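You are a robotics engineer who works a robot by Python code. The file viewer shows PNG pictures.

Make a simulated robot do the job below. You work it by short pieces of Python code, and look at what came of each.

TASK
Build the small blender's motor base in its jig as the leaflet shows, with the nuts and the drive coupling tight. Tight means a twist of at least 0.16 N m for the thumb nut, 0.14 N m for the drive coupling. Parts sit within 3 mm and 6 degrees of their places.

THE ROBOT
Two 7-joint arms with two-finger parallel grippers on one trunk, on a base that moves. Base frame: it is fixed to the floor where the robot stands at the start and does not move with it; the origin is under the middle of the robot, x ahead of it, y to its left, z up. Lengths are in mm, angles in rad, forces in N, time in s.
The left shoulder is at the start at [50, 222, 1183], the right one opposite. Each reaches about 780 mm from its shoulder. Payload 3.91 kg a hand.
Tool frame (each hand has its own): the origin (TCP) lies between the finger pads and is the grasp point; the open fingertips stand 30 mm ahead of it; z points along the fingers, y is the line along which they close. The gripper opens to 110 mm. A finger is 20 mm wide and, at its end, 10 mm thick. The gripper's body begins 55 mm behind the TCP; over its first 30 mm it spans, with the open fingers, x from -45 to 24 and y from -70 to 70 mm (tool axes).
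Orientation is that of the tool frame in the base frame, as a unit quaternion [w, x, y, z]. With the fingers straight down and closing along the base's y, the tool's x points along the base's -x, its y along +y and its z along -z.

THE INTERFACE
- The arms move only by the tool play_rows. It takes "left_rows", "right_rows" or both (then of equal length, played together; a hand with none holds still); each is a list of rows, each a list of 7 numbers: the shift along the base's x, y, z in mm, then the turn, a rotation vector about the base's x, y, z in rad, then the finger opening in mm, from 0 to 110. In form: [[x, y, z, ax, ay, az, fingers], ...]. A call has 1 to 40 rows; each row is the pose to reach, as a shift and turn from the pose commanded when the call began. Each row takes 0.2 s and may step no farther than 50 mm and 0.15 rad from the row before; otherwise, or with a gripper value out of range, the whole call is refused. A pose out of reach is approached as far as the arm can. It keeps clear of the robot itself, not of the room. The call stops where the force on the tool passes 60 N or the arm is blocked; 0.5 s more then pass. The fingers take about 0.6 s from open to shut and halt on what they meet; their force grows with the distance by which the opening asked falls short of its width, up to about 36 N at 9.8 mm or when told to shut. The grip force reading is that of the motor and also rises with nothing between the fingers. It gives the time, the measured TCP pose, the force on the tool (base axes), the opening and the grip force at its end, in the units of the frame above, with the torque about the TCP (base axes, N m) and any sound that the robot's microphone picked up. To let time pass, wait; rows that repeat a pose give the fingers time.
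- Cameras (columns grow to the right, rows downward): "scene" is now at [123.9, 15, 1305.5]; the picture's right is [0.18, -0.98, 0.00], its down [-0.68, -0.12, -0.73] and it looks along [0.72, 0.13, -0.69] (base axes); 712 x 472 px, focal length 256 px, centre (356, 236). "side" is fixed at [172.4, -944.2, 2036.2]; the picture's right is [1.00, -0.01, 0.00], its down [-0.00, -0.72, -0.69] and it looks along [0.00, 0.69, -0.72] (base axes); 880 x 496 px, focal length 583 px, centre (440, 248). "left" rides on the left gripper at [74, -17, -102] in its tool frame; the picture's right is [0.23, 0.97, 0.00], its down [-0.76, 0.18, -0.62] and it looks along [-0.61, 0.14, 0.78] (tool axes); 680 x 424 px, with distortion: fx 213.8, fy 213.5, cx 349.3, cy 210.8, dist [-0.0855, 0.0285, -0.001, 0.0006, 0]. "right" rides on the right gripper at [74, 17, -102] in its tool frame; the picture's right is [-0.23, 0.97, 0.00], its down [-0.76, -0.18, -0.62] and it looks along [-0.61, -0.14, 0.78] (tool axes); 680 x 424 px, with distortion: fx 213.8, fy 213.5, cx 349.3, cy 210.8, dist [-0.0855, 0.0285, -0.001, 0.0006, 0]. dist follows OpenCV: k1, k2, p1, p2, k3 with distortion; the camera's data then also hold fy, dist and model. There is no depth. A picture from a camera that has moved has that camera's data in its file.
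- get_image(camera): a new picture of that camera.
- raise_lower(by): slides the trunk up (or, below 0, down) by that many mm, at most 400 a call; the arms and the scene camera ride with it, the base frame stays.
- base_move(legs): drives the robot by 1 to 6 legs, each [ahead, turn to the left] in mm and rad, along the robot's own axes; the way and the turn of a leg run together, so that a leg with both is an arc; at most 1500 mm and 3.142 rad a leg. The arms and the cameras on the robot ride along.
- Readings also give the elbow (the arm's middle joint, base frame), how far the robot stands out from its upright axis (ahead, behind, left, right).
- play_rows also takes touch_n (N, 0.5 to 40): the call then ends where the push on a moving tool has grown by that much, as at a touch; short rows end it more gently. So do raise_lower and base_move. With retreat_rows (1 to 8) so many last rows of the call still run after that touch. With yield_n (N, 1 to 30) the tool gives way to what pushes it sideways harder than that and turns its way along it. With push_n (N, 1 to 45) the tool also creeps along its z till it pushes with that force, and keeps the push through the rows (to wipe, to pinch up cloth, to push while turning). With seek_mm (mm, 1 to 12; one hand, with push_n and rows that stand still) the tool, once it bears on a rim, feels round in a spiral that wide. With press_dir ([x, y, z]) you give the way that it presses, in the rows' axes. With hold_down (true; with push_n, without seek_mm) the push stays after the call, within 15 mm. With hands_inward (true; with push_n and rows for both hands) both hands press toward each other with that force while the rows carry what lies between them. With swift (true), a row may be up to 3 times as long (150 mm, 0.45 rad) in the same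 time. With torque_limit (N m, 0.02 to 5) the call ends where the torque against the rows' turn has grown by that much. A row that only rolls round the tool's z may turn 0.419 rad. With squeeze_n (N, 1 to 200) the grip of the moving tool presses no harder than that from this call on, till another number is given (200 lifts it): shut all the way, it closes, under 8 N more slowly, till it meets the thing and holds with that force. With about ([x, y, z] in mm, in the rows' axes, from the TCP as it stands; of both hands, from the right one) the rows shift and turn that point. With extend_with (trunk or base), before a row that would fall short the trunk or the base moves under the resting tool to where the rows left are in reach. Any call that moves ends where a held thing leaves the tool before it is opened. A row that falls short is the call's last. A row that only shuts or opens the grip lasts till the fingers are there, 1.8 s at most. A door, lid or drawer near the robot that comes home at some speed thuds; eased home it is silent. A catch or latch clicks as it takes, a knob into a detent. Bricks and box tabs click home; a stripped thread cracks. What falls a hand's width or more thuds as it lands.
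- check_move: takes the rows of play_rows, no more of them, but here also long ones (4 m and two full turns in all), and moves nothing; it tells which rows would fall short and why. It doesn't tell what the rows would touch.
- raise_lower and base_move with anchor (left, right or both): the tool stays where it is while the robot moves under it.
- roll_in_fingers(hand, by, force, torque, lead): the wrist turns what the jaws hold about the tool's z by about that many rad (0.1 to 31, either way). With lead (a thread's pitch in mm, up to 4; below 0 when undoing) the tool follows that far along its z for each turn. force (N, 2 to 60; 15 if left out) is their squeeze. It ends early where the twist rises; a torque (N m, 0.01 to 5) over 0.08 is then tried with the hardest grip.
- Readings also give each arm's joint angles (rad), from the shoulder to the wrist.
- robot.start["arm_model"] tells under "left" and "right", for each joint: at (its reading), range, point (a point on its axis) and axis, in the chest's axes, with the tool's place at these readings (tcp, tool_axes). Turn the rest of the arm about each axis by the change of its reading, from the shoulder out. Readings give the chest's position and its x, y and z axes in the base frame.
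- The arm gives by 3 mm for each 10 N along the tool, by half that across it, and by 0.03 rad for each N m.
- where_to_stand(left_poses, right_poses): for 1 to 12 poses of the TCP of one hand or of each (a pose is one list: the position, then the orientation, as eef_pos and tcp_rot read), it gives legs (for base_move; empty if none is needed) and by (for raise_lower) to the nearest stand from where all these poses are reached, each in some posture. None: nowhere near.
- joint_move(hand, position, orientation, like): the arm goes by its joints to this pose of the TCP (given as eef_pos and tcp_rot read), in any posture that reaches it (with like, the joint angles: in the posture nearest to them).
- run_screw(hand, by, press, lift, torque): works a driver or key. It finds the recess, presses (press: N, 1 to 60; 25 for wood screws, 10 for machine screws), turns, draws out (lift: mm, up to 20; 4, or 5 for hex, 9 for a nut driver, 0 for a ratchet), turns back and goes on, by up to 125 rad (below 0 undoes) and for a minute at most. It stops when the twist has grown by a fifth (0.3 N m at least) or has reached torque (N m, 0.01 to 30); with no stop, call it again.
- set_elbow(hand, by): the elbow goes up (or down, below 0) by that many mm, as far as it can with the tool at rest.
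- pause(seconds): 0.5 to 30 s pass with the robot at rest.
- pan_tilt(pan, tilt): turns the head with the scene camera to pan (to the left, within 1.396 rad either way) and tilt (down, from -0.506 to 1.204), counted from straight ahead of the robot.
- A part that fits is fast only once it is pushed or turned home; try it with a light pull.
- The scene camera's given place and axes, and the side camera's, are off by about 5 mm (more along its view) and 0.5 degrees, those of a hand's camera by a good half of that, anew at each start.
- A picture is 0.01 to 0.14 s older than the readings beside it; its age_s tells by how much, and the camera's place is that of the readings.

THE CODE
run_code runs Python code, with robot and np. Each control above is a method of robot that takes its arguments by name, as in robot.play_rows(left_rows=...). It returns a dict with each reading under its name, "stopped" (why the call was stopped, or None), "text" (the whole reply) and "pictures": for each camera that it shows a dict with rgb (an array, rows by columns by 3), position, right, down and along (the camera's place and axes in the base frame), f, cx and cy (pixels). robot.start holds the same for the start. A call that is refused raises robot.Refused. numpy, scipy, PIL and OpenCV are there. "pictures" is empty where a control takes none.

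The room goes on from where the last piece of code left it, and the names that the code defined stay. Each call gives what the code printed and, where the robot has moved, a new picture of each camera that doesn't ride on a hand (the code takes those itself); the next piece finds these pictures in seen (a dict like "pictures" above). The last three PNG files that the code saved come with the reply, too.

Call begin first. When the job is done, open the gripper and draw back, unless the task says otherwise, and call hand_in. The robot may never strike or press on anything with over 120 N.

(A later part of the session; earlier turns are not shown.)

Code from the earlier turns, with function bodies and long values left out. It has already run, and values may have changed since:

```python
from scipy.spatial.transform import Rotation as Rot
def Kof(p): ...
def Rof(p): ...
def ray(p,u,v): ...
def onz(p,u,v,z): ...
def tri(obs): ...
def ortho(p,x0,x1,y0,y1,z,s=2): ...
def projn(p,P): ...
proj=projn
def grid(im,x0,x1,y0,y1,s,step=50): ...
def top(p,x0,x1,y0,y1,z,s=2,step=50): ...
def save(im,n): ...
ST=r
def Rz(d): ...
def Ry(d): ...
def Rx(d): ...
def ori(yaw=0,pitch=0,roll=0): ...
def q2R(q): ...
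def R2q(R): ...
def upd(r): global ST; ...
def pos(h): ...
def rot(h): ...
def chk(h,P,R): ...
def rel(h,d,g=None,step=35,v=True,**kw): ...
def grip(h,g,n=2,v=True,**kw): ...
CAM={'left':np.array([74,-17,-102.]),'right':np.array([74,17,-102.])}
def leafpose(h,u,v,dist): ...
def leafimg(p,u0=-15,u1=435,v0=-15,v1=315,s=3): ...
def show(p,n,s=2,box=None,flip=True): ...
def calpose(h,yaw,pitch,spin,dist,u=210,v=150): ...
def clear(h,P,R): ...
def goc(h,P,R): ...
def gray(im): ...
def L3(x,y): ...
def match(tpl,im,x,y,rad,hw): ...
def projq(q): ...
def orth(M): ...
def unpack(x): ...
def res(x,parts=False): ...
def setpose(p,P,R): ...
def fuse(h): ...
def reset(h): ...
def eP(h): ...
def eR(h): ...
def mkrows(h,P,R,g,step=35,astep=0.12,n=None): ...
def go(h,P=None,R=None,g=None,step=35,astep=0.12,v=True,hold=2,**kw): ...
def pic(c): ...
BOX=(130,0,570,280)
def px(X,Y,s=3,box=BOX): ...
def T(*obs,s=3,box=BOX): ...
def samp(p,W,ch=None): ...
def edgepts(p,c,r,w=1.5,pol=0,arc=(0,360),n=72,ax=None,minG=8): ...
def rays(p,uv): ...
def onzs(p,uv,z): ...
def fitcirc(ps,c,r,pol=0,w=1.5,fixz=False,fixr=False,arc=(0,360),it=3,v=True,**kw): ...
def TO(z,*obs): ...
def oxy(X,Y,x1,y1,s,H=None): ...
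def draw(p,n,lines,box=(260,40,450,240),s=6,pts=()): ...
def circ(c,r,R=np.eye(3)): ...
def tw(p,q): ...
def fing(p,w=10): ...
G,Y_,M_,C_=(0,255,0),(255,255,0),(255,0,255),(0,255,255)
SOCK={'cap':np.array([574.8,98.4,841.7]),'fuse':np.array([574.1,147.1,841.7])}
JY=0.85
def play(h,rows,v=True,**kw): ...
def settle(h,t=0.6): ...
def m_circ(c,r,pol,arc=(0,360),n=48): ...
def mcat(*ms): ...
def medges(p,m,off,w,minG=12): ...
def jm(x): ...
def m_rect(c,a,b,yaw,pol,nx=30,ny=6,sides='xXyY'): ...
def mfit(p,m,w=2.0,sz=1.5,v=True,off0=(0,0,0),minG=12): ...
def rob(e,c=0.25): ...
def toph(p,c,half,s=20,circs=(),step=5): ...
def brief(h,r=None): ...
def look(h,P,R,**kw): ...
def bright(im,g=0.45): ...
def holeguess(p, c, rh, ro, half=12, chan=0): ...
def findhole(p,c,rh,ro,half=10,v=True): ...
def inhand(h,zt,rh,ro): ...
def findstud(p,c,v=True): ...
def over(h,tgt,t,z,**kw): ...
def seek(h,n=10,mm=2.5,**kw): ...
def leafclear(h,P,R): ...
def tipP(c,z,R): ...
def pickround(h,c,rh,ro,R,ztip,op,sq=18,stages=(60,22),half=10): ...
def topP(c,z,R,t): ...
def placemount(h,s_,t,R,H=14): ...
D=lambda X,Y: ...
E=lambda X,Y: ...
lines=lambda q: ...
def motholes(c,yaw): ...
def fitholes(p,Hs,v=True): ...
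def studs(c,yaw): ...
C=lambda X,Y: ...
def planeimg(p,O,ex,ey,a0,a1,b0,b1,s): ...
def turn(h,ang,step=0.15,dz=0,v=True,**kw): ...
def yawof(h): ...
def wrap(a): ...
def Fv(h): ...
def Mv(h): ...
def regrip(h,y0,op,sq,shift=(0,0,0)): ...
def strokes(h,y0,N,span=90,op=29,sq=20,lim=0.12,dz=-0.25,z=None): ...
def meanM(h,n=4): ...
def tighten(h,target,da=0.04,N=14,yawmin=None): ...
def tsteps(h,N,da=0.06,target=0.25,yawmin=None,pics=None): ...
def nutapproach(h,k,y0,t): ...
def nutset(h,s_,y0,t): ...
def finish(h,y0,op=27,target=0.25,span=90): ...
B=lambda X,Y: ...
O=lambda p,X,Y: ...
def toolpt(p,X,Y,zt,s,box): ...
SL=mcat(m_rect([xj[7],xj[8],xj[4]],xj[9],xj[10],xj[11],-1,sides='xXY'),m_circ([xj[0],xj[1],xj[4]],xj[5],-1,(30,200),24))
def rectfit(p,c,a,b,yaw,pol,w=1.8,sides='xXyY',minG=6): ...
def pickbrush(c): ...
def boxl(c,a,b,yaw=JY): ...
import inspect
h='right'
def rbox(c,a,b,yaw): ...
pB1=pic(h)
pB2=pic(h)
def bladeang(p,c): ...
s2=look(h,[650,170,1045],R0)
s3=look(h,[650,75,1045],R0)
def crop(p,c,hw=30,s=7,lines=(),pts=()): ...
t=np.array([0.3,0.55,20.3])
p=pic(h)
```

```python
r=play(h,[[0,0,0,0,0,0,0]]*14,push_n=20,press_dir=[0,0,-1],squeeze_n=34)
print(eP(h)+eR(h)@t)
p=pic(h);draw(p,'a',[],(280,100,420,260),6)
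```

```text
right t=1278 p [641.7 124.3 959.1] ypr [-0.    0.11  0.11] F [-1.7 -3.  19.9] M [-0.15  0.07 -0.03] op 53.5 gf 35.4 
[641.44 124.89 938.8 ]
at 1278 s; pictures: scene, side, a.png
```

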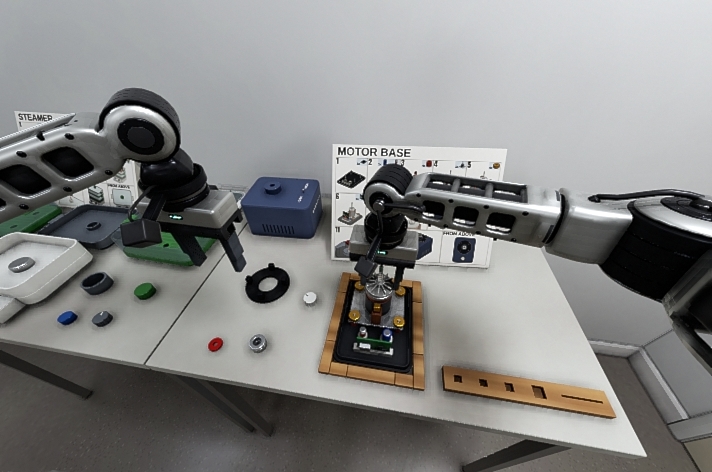

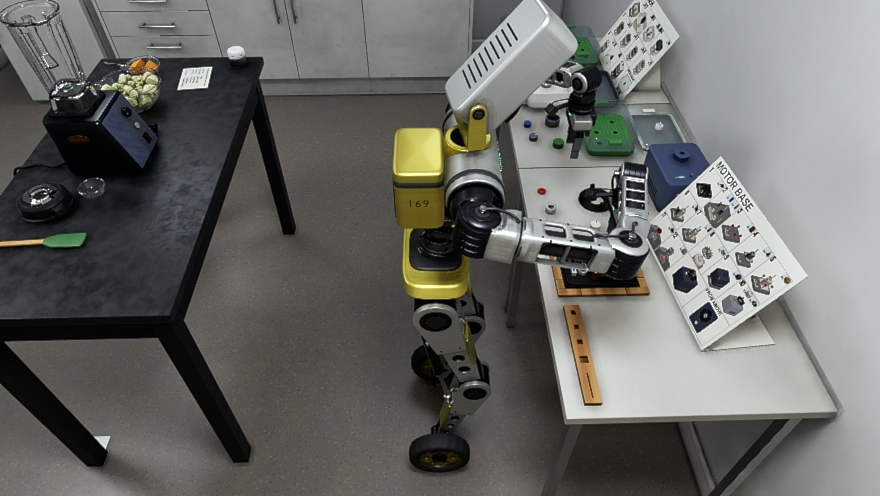

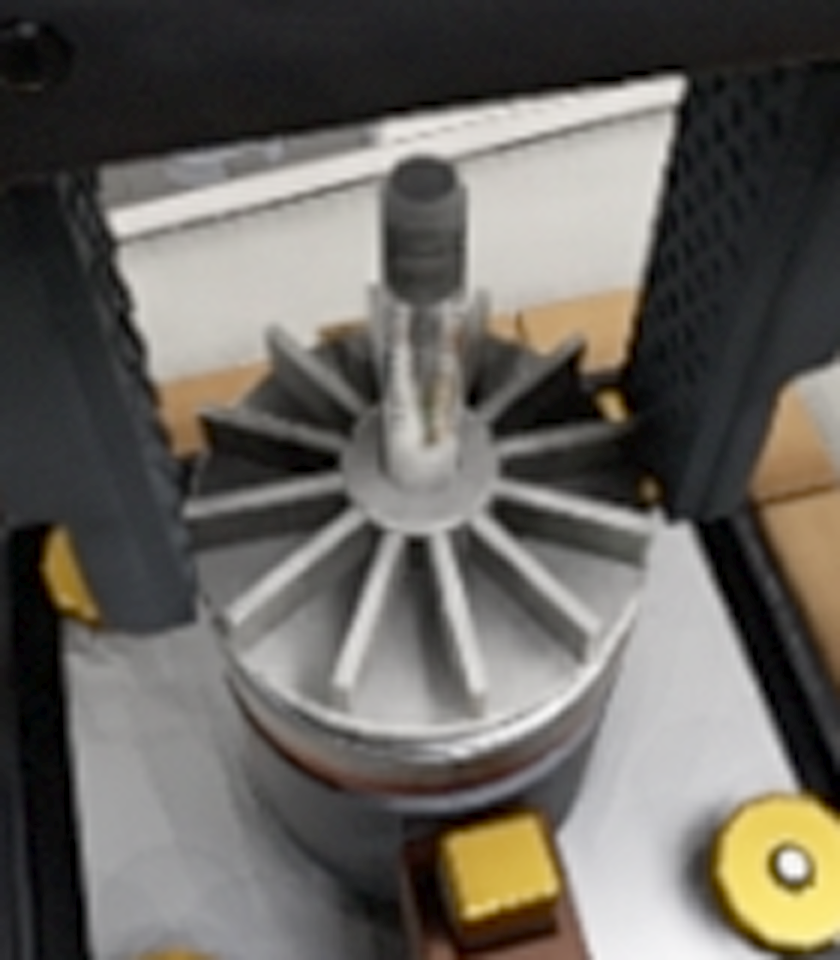

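```python
rel(h,[0,0,7],step=2)
def crop(p,c,hw=30,s=7,lines=(),pts=()):
    u,v=proj(p,c)[0];u=int(round(u));v=int(round(v));return draw(p,None,lines,(u-hw,v-hw,u+hw,v+hw),s,pts=pts)
ims=[]
for q,cx in ((pB1,(642.2,124.2)),(pB2,(642.2,124.2)),(s2,(642,124.3)),(s3,(642,124.3))):
    c=np.array([*cx,923]);ims.append(np.vstack([crop(q,c,22,8),crop(q,c,22,8,[(circ(c,11),Y_),(circ([*cx,927],11),G),(circ([*cx,917],11),M_)])]))
save(np.hstack(ims),'a')
```

```text
right t=1279 p [642.  124.5 959.3] ypr [ 0.   -0.    0.11] F [-0.6 -0.3  4.5] M [-0.02 -0.02 -0.04] op 53.5 gf 35.4
at 1279 s; pictures: scene, side, a.png
```

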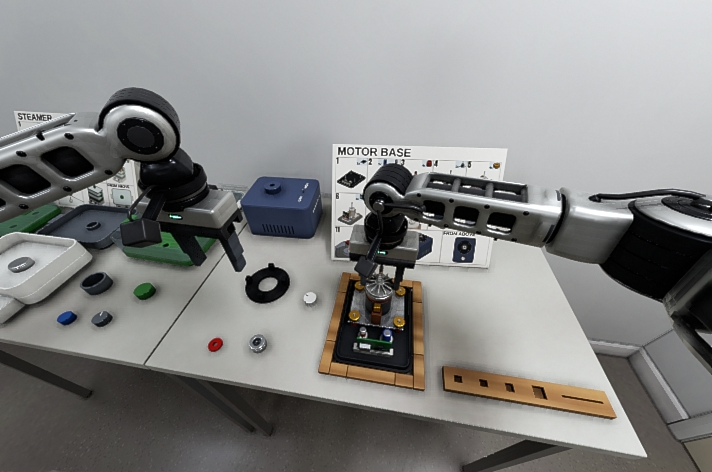

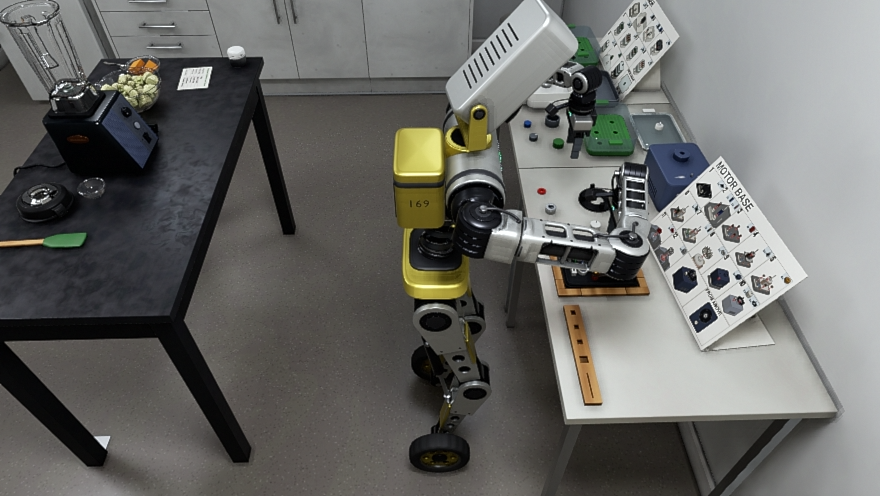

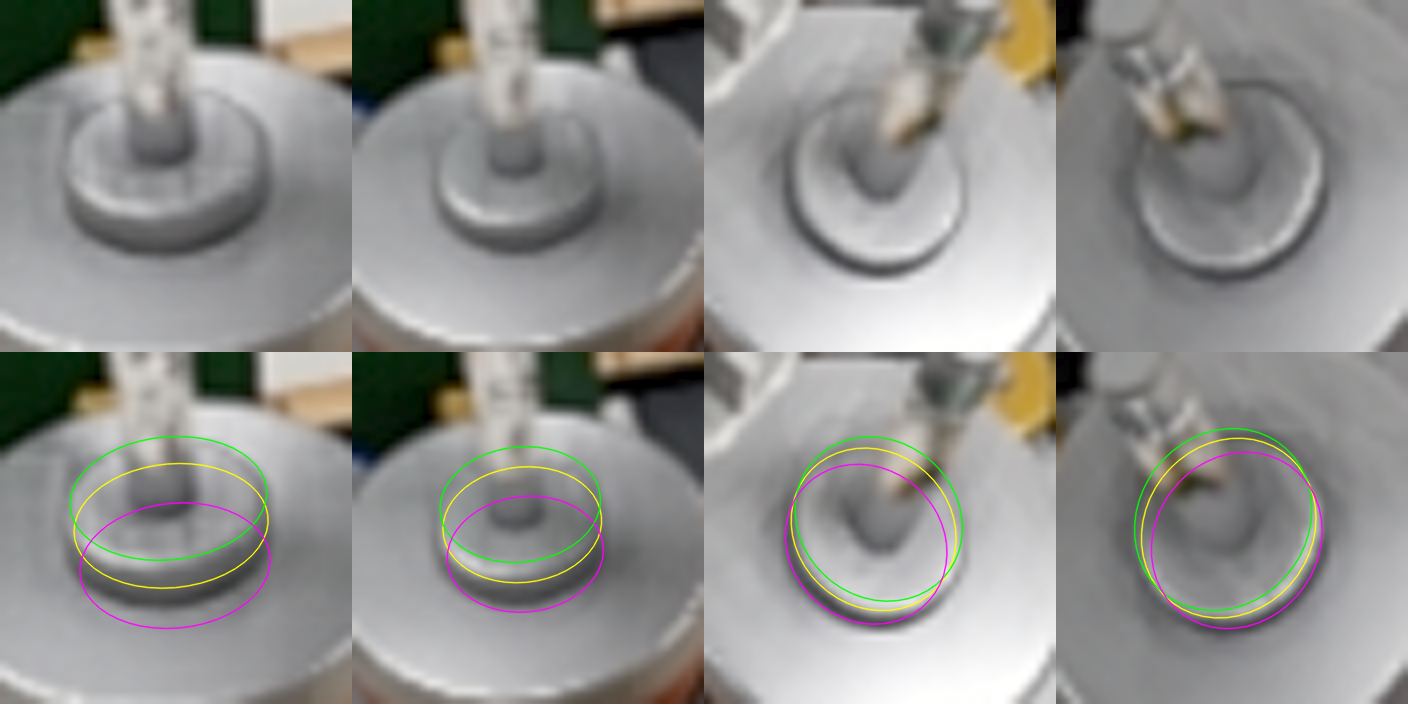

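```python
rel(h,[0,0,1.2],v=False)
grip(h,76,3,squeeze_n=200)
rel(h,[0,0,90],step=20,v=False)
Rv=ori(60,48);d=np.array([np.cos(np.radians(60)),np.sin(np.radians(60)),0])
Pv=np.array([642,124,0])-85*d+[0,0,925]+Rv@[0,-10,0]
print(Pv,Pv+Rv@CAM[h])
go(h,[600,40,1050],ori(30,20),g=100,v=False)
print(chk(h,Pv+[0,0,80],Rv),chk(h,Pv,Rv))
```

```text
right t=1280 p [642.8 124.4 957.8] ypr [ 0.   -0.11  0.  ] F [ 0.1 -0.8  0.5] M [-0.01  0.01  0.  ] op 75.4 gf 0.1 
[608.16  45.39 925.  ] [530.78 -54.64 938.26]
every row is in reach every row is in reach
at 1283 s; pictures: scene, side
```

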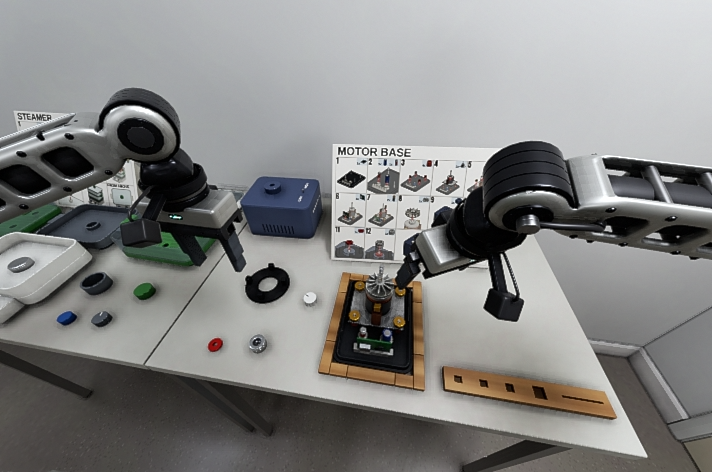

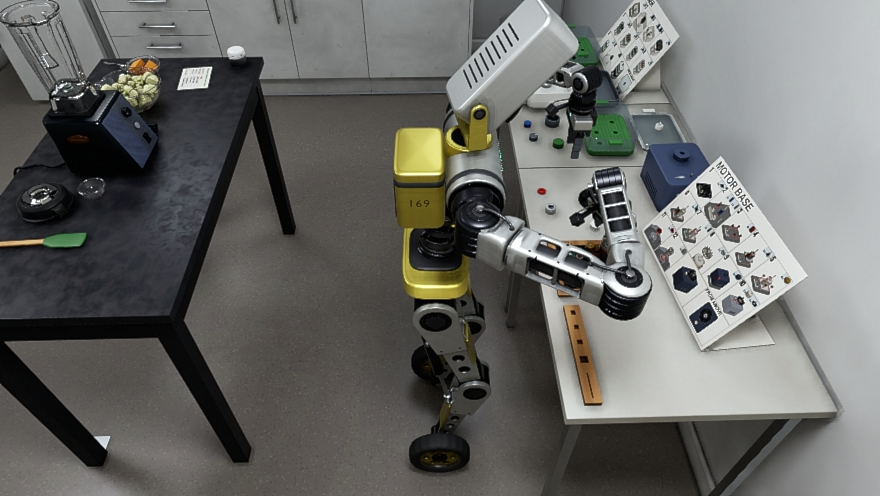

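```python
go(h,Pv+[0,-10,80],Rv,g=70,v=False)
p=look(h,Pv+[0,-5,4],Rv,step=15,touch_n=5);brief(h)
save(crop(p,np.array([642,124,930]),55,9),'a');show(p,'b',3,BOX)
```

```text
right t=1289 p [607.9  41.9 928.4] ypr [59.57 47.98  0.28] F [ 0.3  0.  -0.7] M [-0.02  0.04  0.01] op 69.8 gf 0.0
at 1289 s; pictures: scene, side, a.png, b.png
```

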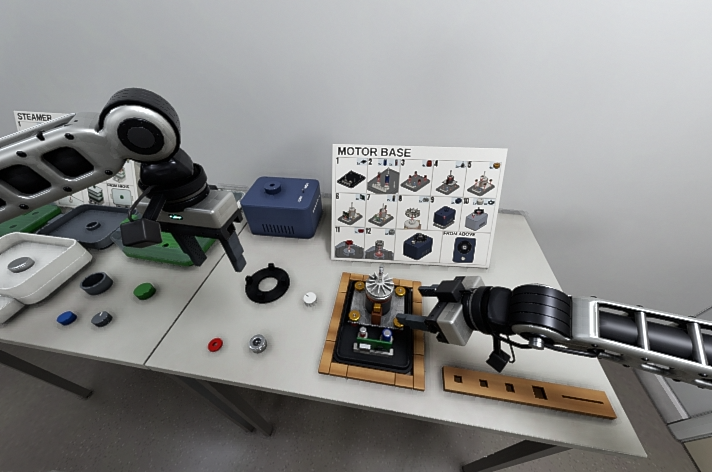

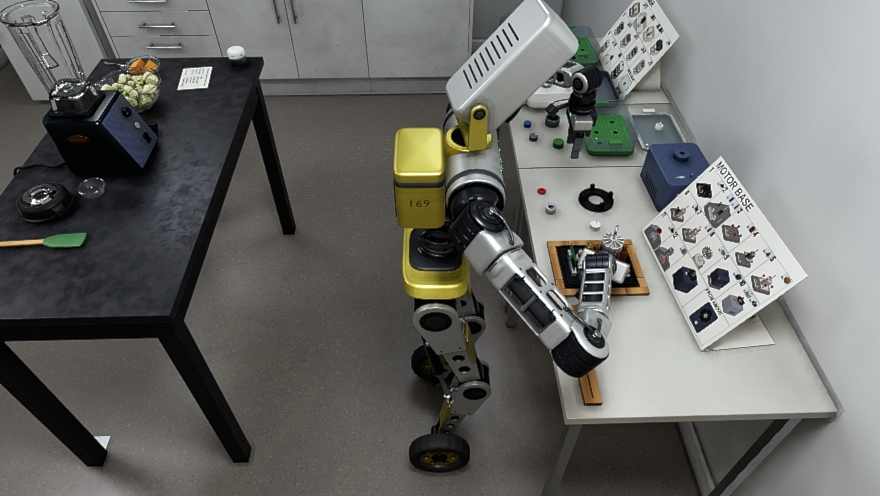

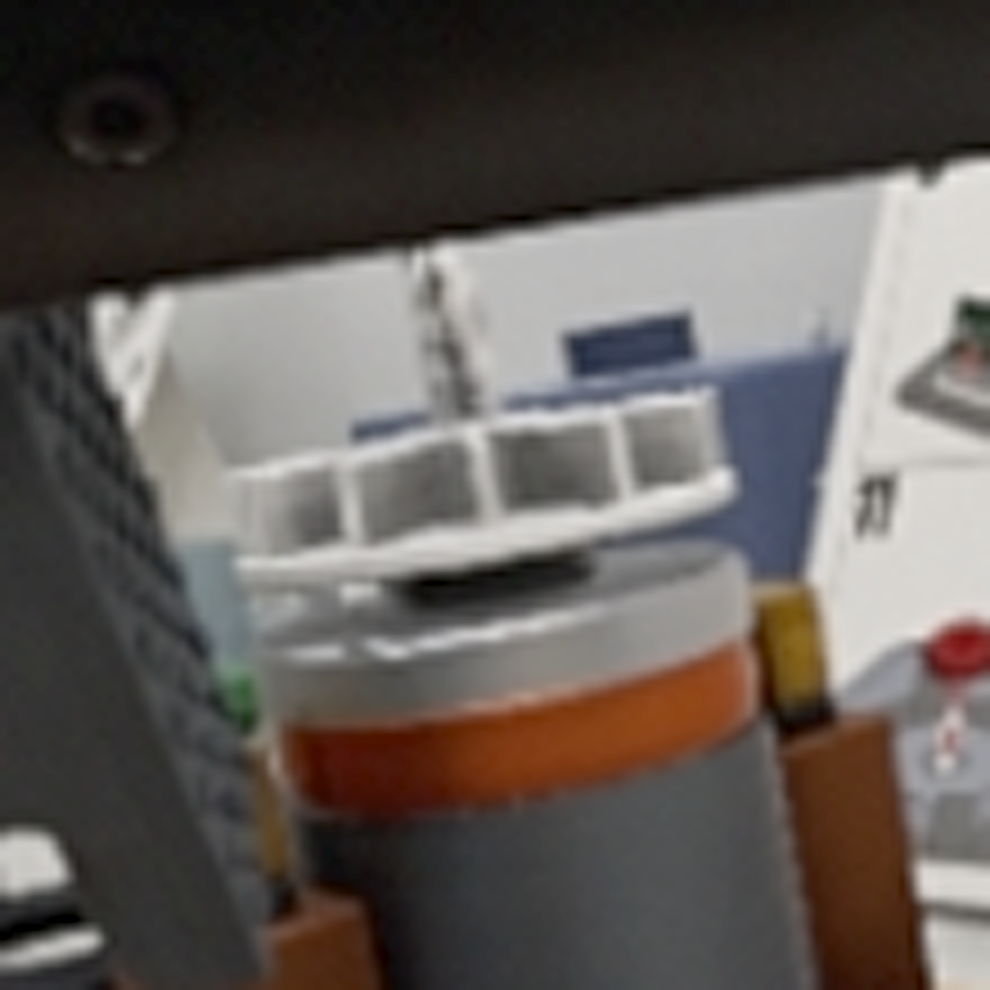

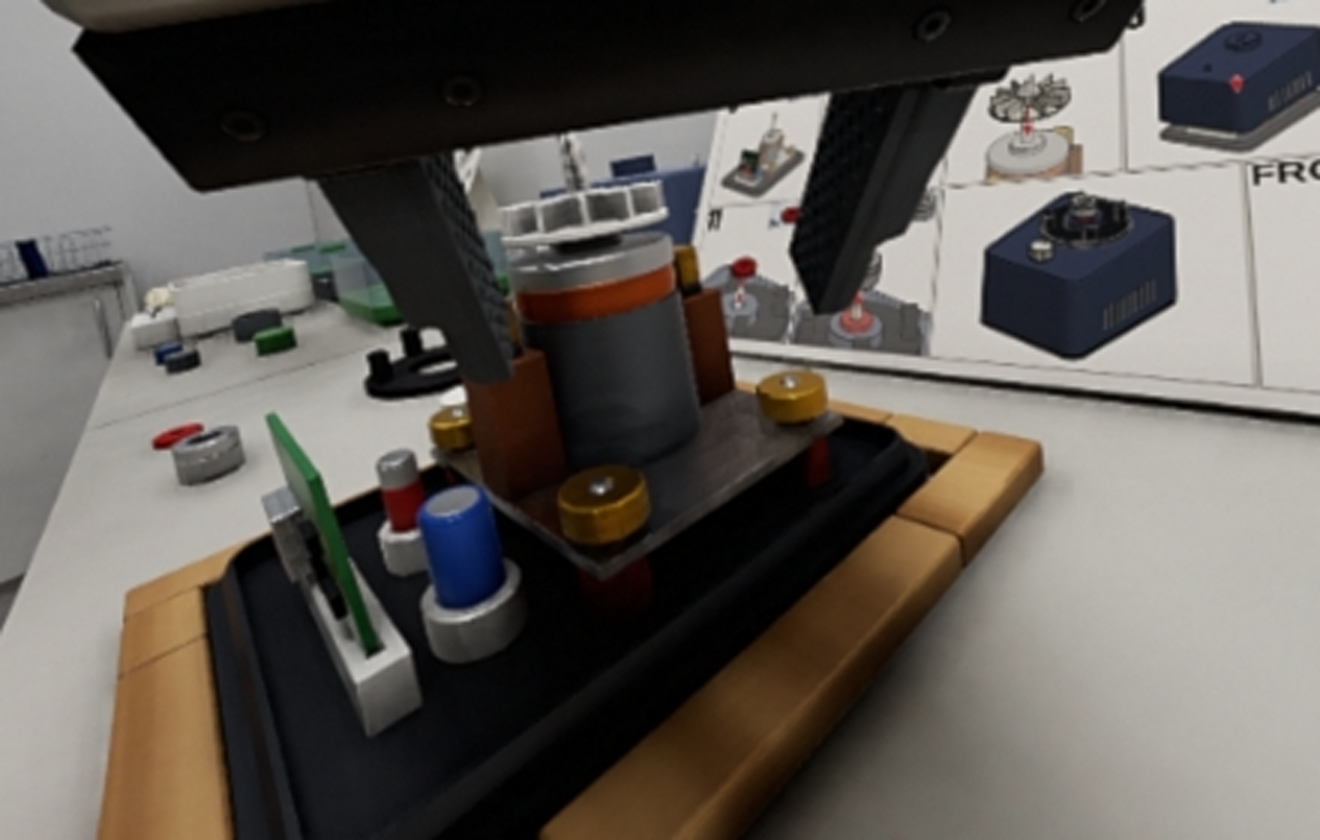

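```python
print(SL,SOCK)
def pcbbox(lean,x0=548.07,y0=122.24,z0=839,H=51,w=35,th=1.2):
    Rr=Rz(JY)@Rot.from_euler('y',lean,degrees=True).as_matrix()
    L=np.array([[0,-w,0],[0,-w,H],[0,w,H],[0,w,0],[0,-w,0]],float);return np.array([x0,y0,z0])+L@Rr.T
save(np.hstack([crop(p,np.array([548,105,865]),65,5),crop(p,np.array([548,105,865]),65,5,[(pcbbox(0),G),(pcbbox(-3.5),Y_),(pcbbox(-6),M_)])]),'a')
```

```text
(array([[554.73,  84.95, 843.85],
       [554.69,  87.53, 843.85],
       [554.65,  90.11, 843.85],
       [554.61,  92.68, 843.85],
       [554.57,  95.26, 843.85],
       [554.53,  97.84, 843.85],
       [554.49, 100.42, 843.85],
       [554.45, 103.  , 843.85],
       [554.41, 105.58, 843.85],
       [554.37, 108.15, 843.85],
       [554.33, 110.73, 843.85],
       [554.29, 113.31, 843.85],
       [554.25, 115.89, 843.85],
       [554.22, 118.47, 843.85],
       [554.18, 121.05, 843.85],
       [554.14, 123.62, 843.85],
       [554.1 , 126.2 , 843.85],
       [554.06, 128.78, 843.85],
       [554.02, 131.36, 843.85],
       [553.98, 133.94, 843.85],
       [553.94, 136.52, 843.85],
       [553.9 , 139.09, 843.85],
       [553.86, 141.67, 843.85],
       [553.82, 144.25, 843.85],
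       [553.78, 146.83, 843.85],
       [553.74, 149.41, 843.85],
       [553.7 , 151.99, 843.85],
       [553.66, 154.56, 843.85],
       [553.62, 157.14, 843.85],
       [553.58, 159.72, 843.85],
       [542.55,  84.76, 843.85],
       [542.51,  87.34, 843.85],
       [542.47,  89.92, 843.85],
       [542.43,  92.5 , 843.85],
       [542.39,  95.08, 843.85],
       [542.35,  97.65, 843.85],
       [542.32, 100.23, 843.85],
       [542.28, 102.81, 843.85],
       [542.24, 105.39, 843.85],
       [542.2 , 107.97, 843.85],
       [542.16, 110.55, 843.85],
       [542.12, 113.12, 843.85],
       [542.08, 115.7 , 843.85],
       [542.04, 118.28, 843.85],
       [542.  , 120.86, 843.85],
       [541.96, 123.44, 843.85],
       [541.92, 126.02, 843.85],
       [541.88, 128.59, 843.85],
       [541.84, 131.17, 843.85],
       [541.8 , 133.75, 843.85],
       [541.76, 136.33, 843.85],
       [541.72, 138.91, 843.85],
       [541.68, 141.49, 843.85],
       [541.64, 144.06, 843.85],
       [541.6 , 146.64, 843.85],
       [541.56, 149.22, 843.85],
       [541.52, 151.8 , 843.85],
       [541.48, 154.38, 843.85],
       [541.44, 156.96, 843.85],
       [541.4 , 159.53, 843.85],
       [542.59, 160.75, 843.85],
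       [544.54, 160.78, 843.85],
       [546.5 , 160.81, 843.85],
       [548.45, 160.84, 843.85],
       [550.41, 160.87, 843.85],
       [552.36, 160.9 , 843.85],
       [582.05, 151.42, 843.85],
       [581.39, 152.4 , 843.85],
       [580.62, 153.3 , 843.85],
       [579.75, 154.1 , 843.85],
       [578.78, 154.78, 843.85],
       [577.74, 155.34, 843.85],
       [576.64, 155.76, 843.85],
       [575.49, 156.05, 843.85],
       [574.31, 156.19, 843.85],
       [573.13, 156.18, 843.85],
       [571.96, 156.03, 843.85],
       [570.81, 155.74, 843.85],
       [569.71, 155.31, 843.85],
       [568.67, 154.74, 843.85],
       [567.71, 154.05, 843.85],
       [566.84, 153.25, 843.85],
       [566.08, 152.35, 843.85],
       [565.43, 151.36, 843.85],
       [564.91, 150.29, 843.85],
       [564.53, 149.17, 843.85],
       [564.28, 148.02, 843.85],
       [564.18, 146.84, 843.85],
       [564.23, 145.66, 843.85],
       [564.42, 144.49, 843.85]]), array([[ 1.  ,  0.02,  0.  ],
       [ 1.  ,  0.02,  0.  ],
       [ 1.  ,  0.02,  0.  ],
       [ 1.  ,  0.02,  0.  ],
       [ 1.  ,  0.02,  0.  ],
       [ 1.  ,  0.02,  0.  ],
       [ 1.  ,  0.02,  0.  ],
       [ 1.  ,  0.02,  0.  ],
       [ 1.  ,  0.02,  0.  ],
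       [ 1.  ,  0.02,  0.  ],
       [ 1.  ,  0.02,  0.  ],
       [ 1.  ,  0.02,  0.  ],
       [ 1.  ,  0.02,  0.  ],
       [ 1.  ,  0.02,  0.  ],
       [ 1.  ,  0.02,  0.  ],
       [ 1.  ,  0.02,  0.  ],
       [ 1.  ,  0.02,  0.  ],
       [ 1.  ,  0.02,  0.  ],
       [ 1.  ,  0.02,  0.  ],
       [ 1.  ,  0.02,  0.  ],
       [ 1.  ,  0.02,  0.  ],
       [ 1.  ,  0.02,  0.  ],
       [ 1.  ,  0.02,  0.  ],
       [ 1.  ,  0.02,  0.  ],
       [ 1.  ,  0.02,  0.  ],
       [ 1.  ,  0.02,  0.  ],
       [ 1.  ,  0.02,  0.  ],
       [ 1.  ,  0.02,  0.  ],
       [ 1.  ,  0.02,  0.  ],
       [ 1.  ,  0.02,  0.  ],
       [-1.  , -0.02,  0.  ],
       [-1.  , -0.02,  0.  ],
       [-1.  , -0.02,  0.  ],
       [-1.  , -0.02,  0.  ],
       [-1.  , -0.02,  0.  ],
       [-1.  , -0.02,  0.  ],
       [-1.  , -0.02,  0.  ],
       [-1.  , -0.02,  0.  ],
       [-1.  , -0.02,  0.  ],
       [-1.  , -0.02,  0.  ],
       [-1.  , -0.02,  0.  ],
       [-1.  , -0.02,  0.  ],
       [-1.  , -0.02,  0.  ],
       [-1.  , -0.02,  0.  ],
       [-1.  , -0.02,  0.  ],
       [-1.  , -0.02,  0.  ],
       [-1.  , -0.02,  0.  ],
       [-1.  , -0.02,  0.  ],
       [-1.  , -0.02,  0.  ],
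       [-1.  , -0.02,  0.  ],
       [-1.  , -0.02,  0.  ],
       [-1.  , -0.02,  0.  ],
       [-1.  , -0.02,  0.  ],
       [-1.  , -0.02,  0.  ],
       [-1.  , -0.02,  0.  ],
       [-1.  , -0.02,  0.  ],
       [-1.  , -0.02,  0.  ],
       [-1.  , -0.02,  0.  ],
       [-1.  , -0.02,  0.  ],
       [-1.  , -0.02,  0.  ],
       [-0.02,  1.  ,  0.  ],
       [-0.02,  1.  ,  0.  ],
       [-0.02,  1.  ,  0.  ],
       [-0.02,  1.  ,  0.  ],
       [-0.02,  1.  ,  0.  ],
       [-0.02,  1.  ,  0.  ],
       [ 0.87,  0.5 ,  0.  ],
       [ 0.8 ,  0.6 ,  0.  ],
       [ 0.72,  0.7 ,  0.  ],
       [ 0.63,  0.78,  0.  ],
       [ 0.52,  0.85,  0.  ],
       [ 0.42,  0.91,  0.  ],
       [ 0.3 ,  0.95,  0.  ],
       [ 0.18,  0.98,  0.  ],
       [ 0.06,  1.  ,  0.  ],
       [-0.07,  1.  ,  0.  ],
       [-0.19,  0.98,  0.  ],
       [-0.31,  0.95,  0.  ],
       [-0.42,  0.91,  0.  ],
       [-0.53,  0.85,  0.  ],
       [-0.63,  0.78,  0.  ],
       [-0.72,  0.69,  0.  ],
       [-0.8 ,  0.6 ,  0.  ],
       [-0.87,  0.49,  0.  ],
       [-0.92,  0.38,  0.  ],
       [-0.96,  0.27,  0.  ],
       [-0.99,  0.14,  0.  ],
       [-1.  ,  0.02,  0.  ],
       [-0.99, -0.1 ,  0.  ],
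       [-0.97, -0.22,  0.  ]]), array([-1, -1, -1, -1, -1, -1, -1, -1, -1, -1, -1, -1, -1, -1, -1, -1, -1, -1, -1, -1, -1, -1, -1, -1, -1, -1, -1, -1, -1, -1, -1, -1, -1, -1, -1,
       -1, -1, -1, -1, -1, -1, -1, -1, -1, -1, -1, -1, -1, -1, -1, -1, -1, -1, -1, -1, -1, -1, -1, -1, -1, -1, -1, -1, -1, -1, -1, -1, -1, -1, -1,
       -1, -1, -1, -1, -1, -1, -1, -1, -1, -1, -1, -1, -1, -1, -1, -1, -1, -1, -1, -1])) {'cap': array([574.8,  98.4, 841.7]), 'fuse': array([574.1, 147.1, 841.7])}
at 1289 s; pictures: a.png
```

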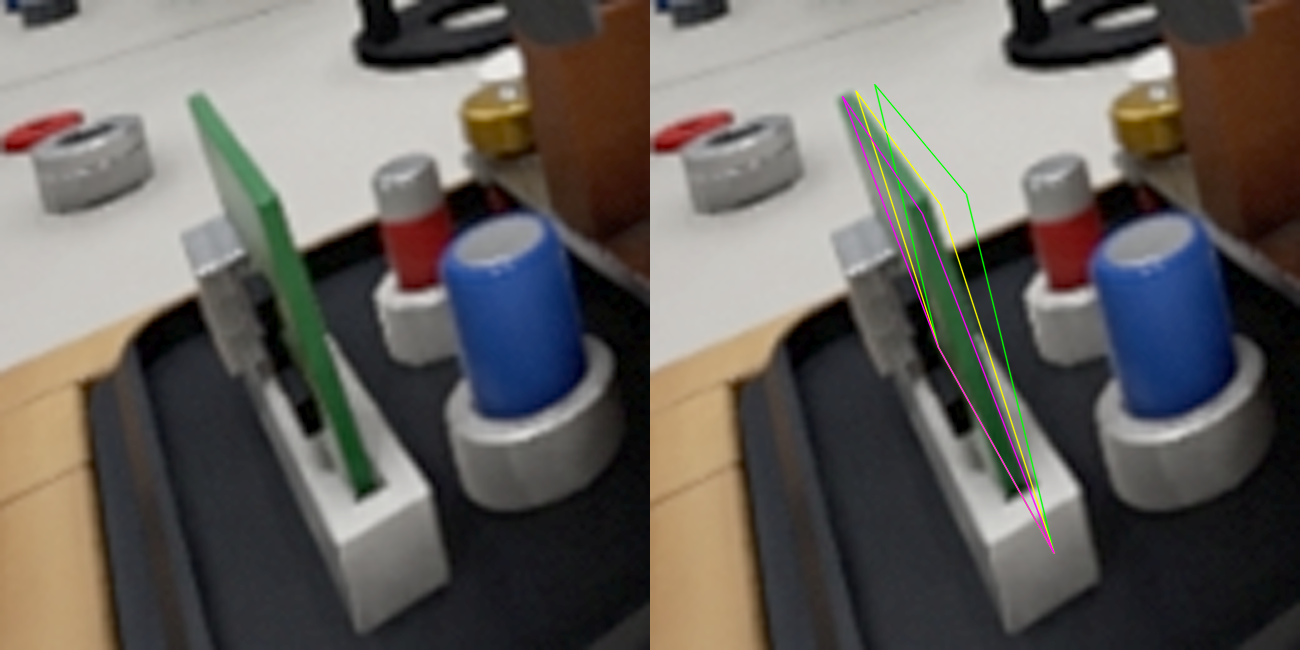

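```python
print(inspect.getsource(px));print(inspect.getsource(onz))
u,v=proj(p,np.array([548,105,865]))[0];u=int(round(u));v=int(round(v));bx=(u-65,v-65,u+65,v+65)
def ony(p,uv,y):
    a=onz(p,uv,800);o=np.array(p['position']);d=a-o;return o+d*(y-o[1])/d[1]
for yy in (88,90,92):
    a=ony(p,px(269,205,5,bx),yy);b=ony(p,px(364,487,5,bx),yy);print(a,b,np.degrees(np.arctan2(a[0]-b[0],a[2]-b[2])))
    
a=ony(p,px(341,543,5,bx),85);b=ony(p,px(360,631,5,bx),85);print(a,b,np.degrees(np.arctan2(a[0]-b[0],a[2]-b[2])))
```

```text
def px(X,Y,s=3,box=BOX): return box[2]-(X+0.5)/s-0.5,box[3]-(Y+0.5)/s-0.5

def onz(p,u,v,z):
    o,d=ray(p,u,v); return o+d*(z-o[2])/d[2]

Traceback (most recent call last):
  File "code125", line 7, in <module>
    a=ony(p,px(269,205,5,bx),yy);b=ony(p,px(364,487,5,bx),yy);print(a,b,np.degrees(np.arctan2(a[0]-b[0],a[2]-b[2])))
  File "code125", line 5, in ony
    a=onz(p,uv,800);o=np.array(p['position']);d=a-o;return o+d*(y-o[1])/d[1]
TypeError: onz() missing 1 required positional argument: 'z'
at 1289 s; pictures: none, as the robot has not moved
```

```python
def ony(p,uv,y):
    o,d=ray(p,*uv);return o+d*(y-o[1])/d[1]
def onx(p,uv,x):
    o,d=ray(p,*uv);return o+d*(x-o[0])/d[0]
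for yy in (88,90,92):
    a=ony(p,px(269,205,5,bx),yy);b=ony(p,px(364,487,5,bx),yy);print(a,b,np.degrees(np.arctan2(a[0]-b[0],a[2]-b[2])))
a=ony(p,px(341,543,5,bx),85);b=ony(p,px(360,631,5,bx),85);print(a,b,np.degrees(np.arctan2(a[0]-b[0],a[2]-b[2])))
```

```text
[543.24  88.   890.58] [546.04  88.   849.89] -3.9310305413160047
[543.44  90.   889.86] [546.27  90.   848.62] -3.931030541316096
[543.63  92.   889.15] [546.51  92.   847.36] -3.9310305413161757
[541.68  85.   846.43] [541.35  85.   834.1 ] 1.5007265574774766
at 1289 s; pictures: none, as the robot has not moved
```

```python
go(h,Pv+[-10,-40,90],Rv,v=False)
go(h,[560,-140,1050],ori(0,0),v=False)
h='left';reset(h);brief(h)
print([l for l in ST['text'].split('\n') if l.startswith(('trunk','robot x','stands','chest'))])
for pit in (0,10,20,30,40):
    R=ori(0,pit);print(pit,chk(h,tipP([915,470],940,R),R)[:330])
```

```text
left t=1293 p [ 560.7  380.8 1061.6] ypr [ 0.11 -0.11  0.  ] F [ 0.1 -0.4 -0.4] M [-0.01  0.02  0.  ] op 60.7 gf 0.0 
['trunk travel left (down, up): [-462.0, 21.0]', 'robot x, y, heading: [207.2, 97.1, 0.009]', 'stands out: [402.0, 293.0, 562.0, 542.0]', 'chest position: [208.5, 97.5, 1220.4]', 'chest axes: [[1.0, 0.0045, -0.0001], [-0.0045, 1.0, -0.0001], [0.0001, 0.0001, 1.0]]']
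0 left hand would fall short: row 9, 10, 11 (row 9: the arm is stretched; short by 23.0 mm and 0.0 rad; no clear posture reaches the last pose from here; it does with the base 200.0 mm ahead and 0.0 to the left; with extend_with the robot looks for a place from which the rows are in reach)
10 left hand would fall short: row 10, 11 (row 10: the arm is stretched; short by 24.0 mm and 0.0 rad; no clear posture reaches the last pose from here; it does with the base 100.0 mm ahead and 0.0 to the left; with extend_with the robot looks for a place from which the rows are in reach)
20 left hand would fall short: row 11 (row 11: the arm is stretched; short by 23.0 mm and 0.017 rad; no clear posture reaches the last pose from here; it does with the base 100.0 mm ahead and 0.0 to the left; it does with the tool turned by [0.0, -0.524, 0.0] rad about the base axes; with extend_with the robot looks for a place fro
30 every row is in reach
40 every row is in reach
at 1293 s; pictures: scene, side
```

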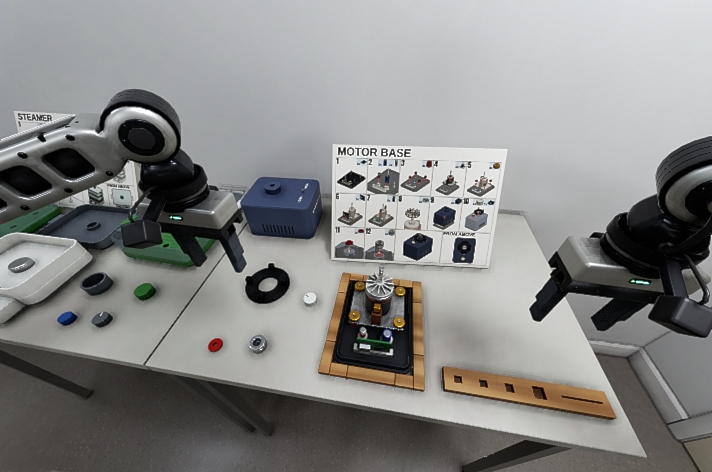

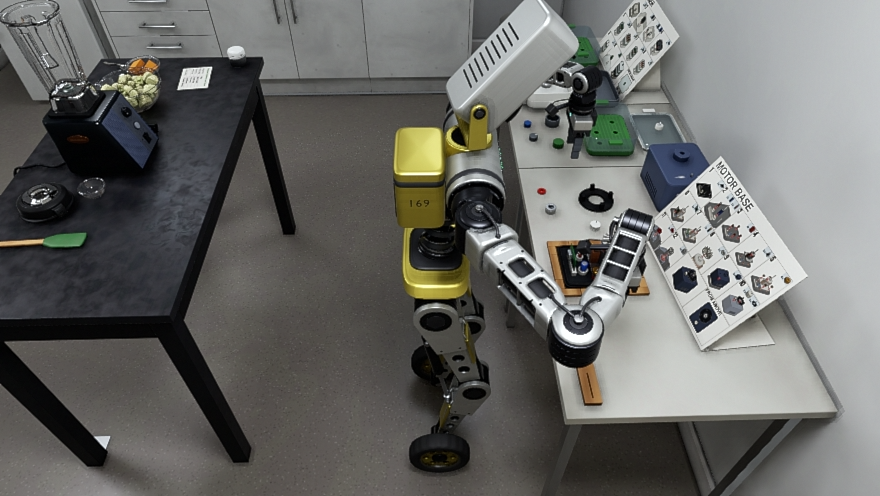

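```python
R30=ori(0,30)
HV=[]
HV.append(look(h,[780,440,1040],R30,g=100));show(HV[-1],'a',3,BOX)
HV.append(look(h,[840,380,1020],R30));show(HV[-1],'b',3,BOX)
HV.append(look(h,[840,490,1020],R30));show(HV[-1],'c',3,BOX);brief(h)
```

```text
left t=1299 p [ 840.9  491.4 1021.5] ypr [-0.02 30.16 -0.35] F [ 0.9 -0.4 -0.3] M [0.01 0.   0.  ] op 100.3 gf 0.1
at 1299 s; pictures: scene, side, a.png, b.png, c.png
```

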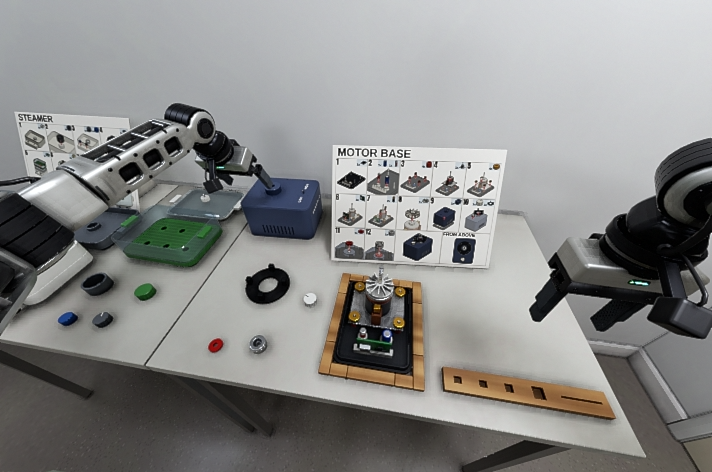

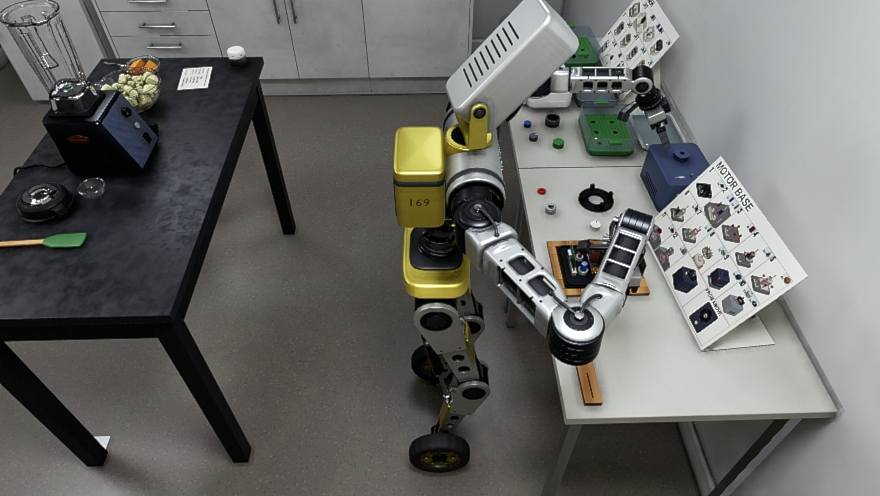

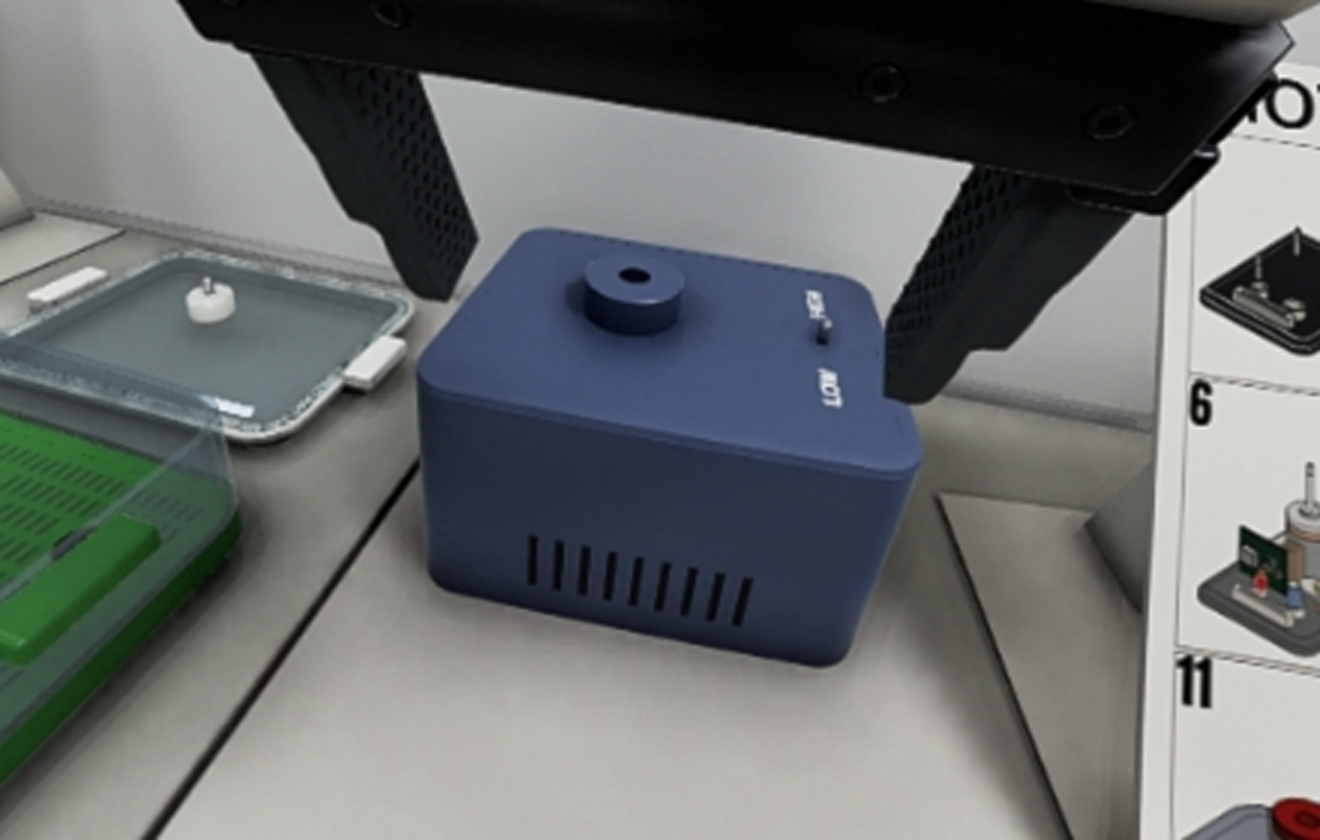

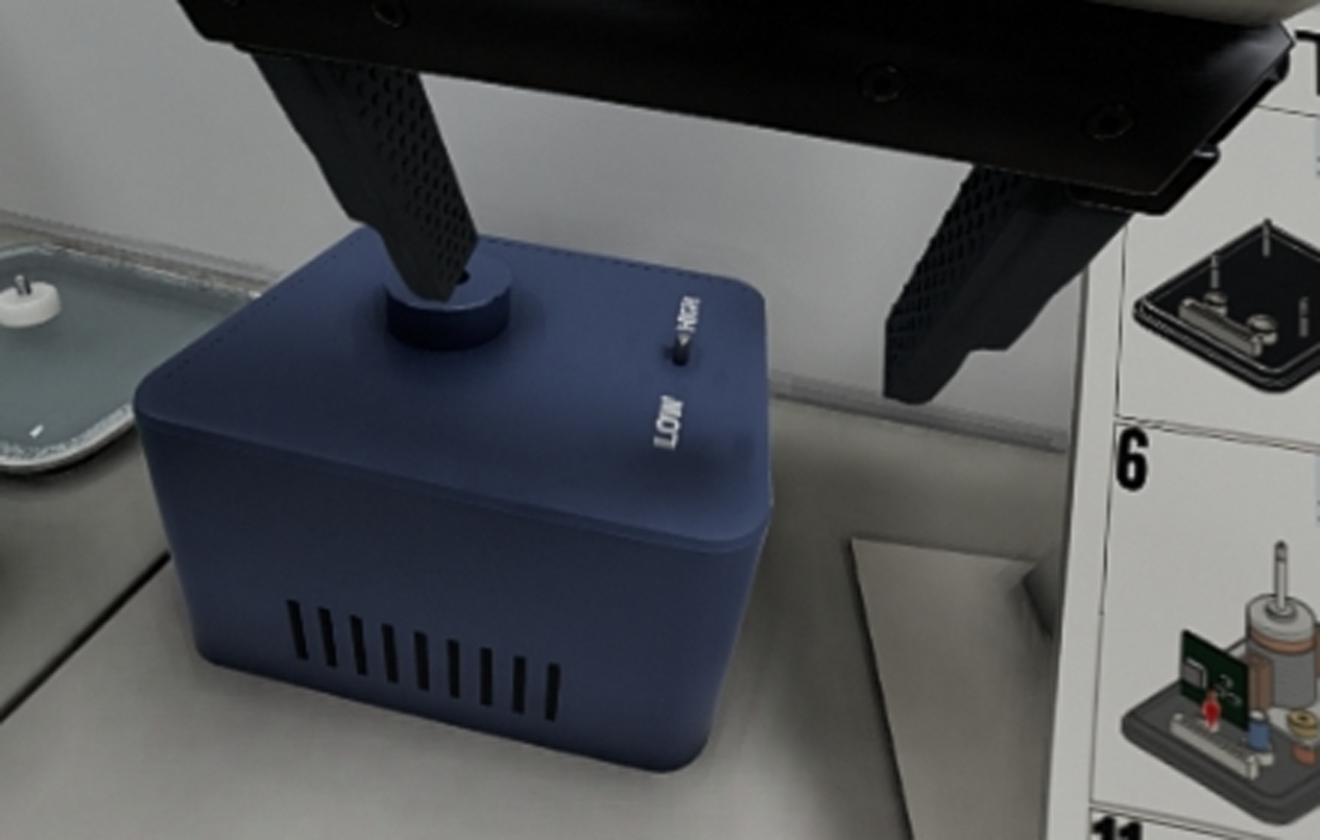

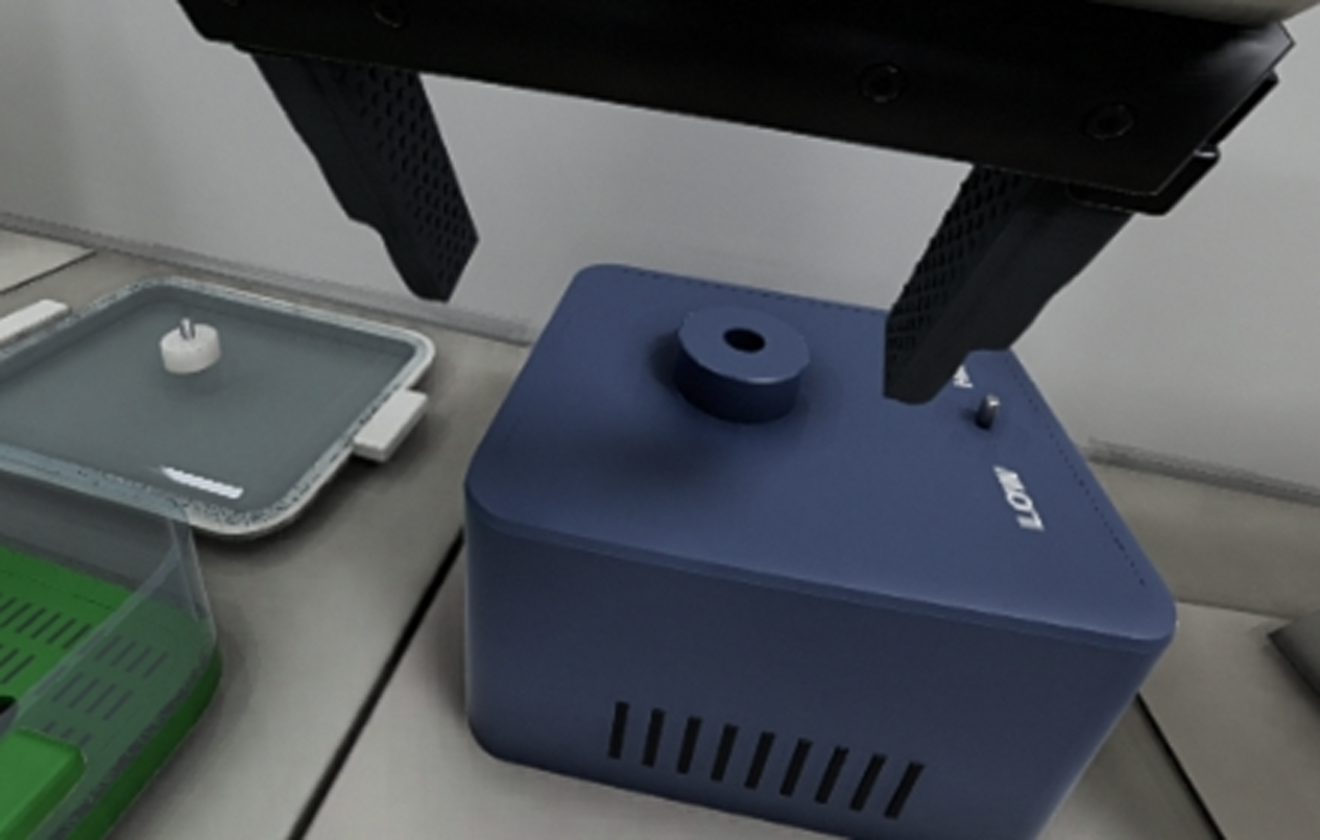

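```python
a,b,c=HV
hole=T((a,633,275),(c,743,340));print(hole)
sp=T((a,826,322),(b,683,336),(c,992,400));print(sp)
print(T((a,823,339),(b,680,358),(c,985,422)))
for q,pts in ((a,[(470,598),(800,664)]),(b,[(240,671),(640,768)]),(c,[(520,763),(820,833)])):
    print([onz(q,*px(*x),821) for x in pts])
```

```text
(array([915.67, 470.07, 954.28]), array([0.11, 0.11]))
(array([924.72, 380.99, 944.36]), array([0.23, 0.24, 0.04]))
(array([923.87, 380.72, 935.51]), array([0.47, 0.4 , 0.12]))
[array([838.98, 512.91, 821.  ]), array([848.86, 367.67, 821.  ])]
[array([838.53, 512.33, 821.  ]), array([847.96, 366.3 , 821.  ])]
[array([839.87, 515.98, 821.  ]), array([845.51, 416.03, 821.  ])]
at 1299 s; pictures: none, as the robot has not moved
```

```python
def rrect(c,a,b,r,yaw,n=8):
    L=[]
    for sx,sy,a0 in ((1,1,0),(-1,1,90),(-1,-1,180),(1,-1,270)):
        th=np.radians(np.linspace(a0,a0+90,n));L+=list(np.c_[sx*(a-r)+r*np.cos(th),sy*(b-r)+r*np.sin(th),0*th])
    L.append(L[0]);return np.array(L)@Rz(yaw).T+c
def hmodel(cb,yaw,a=96,b=74,off=-26,H=114,hb=19,rb=21):
    # cb: boss top centre; yaw: heading of the housing's +x (boss end)
    c=np.array(cb)+Rz(yaw)@[off,0,0]
    return [(circ(cb,rb),G),(circ(cb,5.5),G),(circ(cb-[0,0,hb],rb),C_),(rrect(c-[0,0,hb],a,b,16,yaw),Y_),(rrect(c-[0,0,hb+H],a,b,16,yaw),M_)]
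CB=hole[0].copy()
for q,n in zip(HV,'abc'): draw(q,n,hmodel(CB,94),(150,0,550,240),3)
```

```text
at 1299 s; pictures: a.png, b.png, c.png
```

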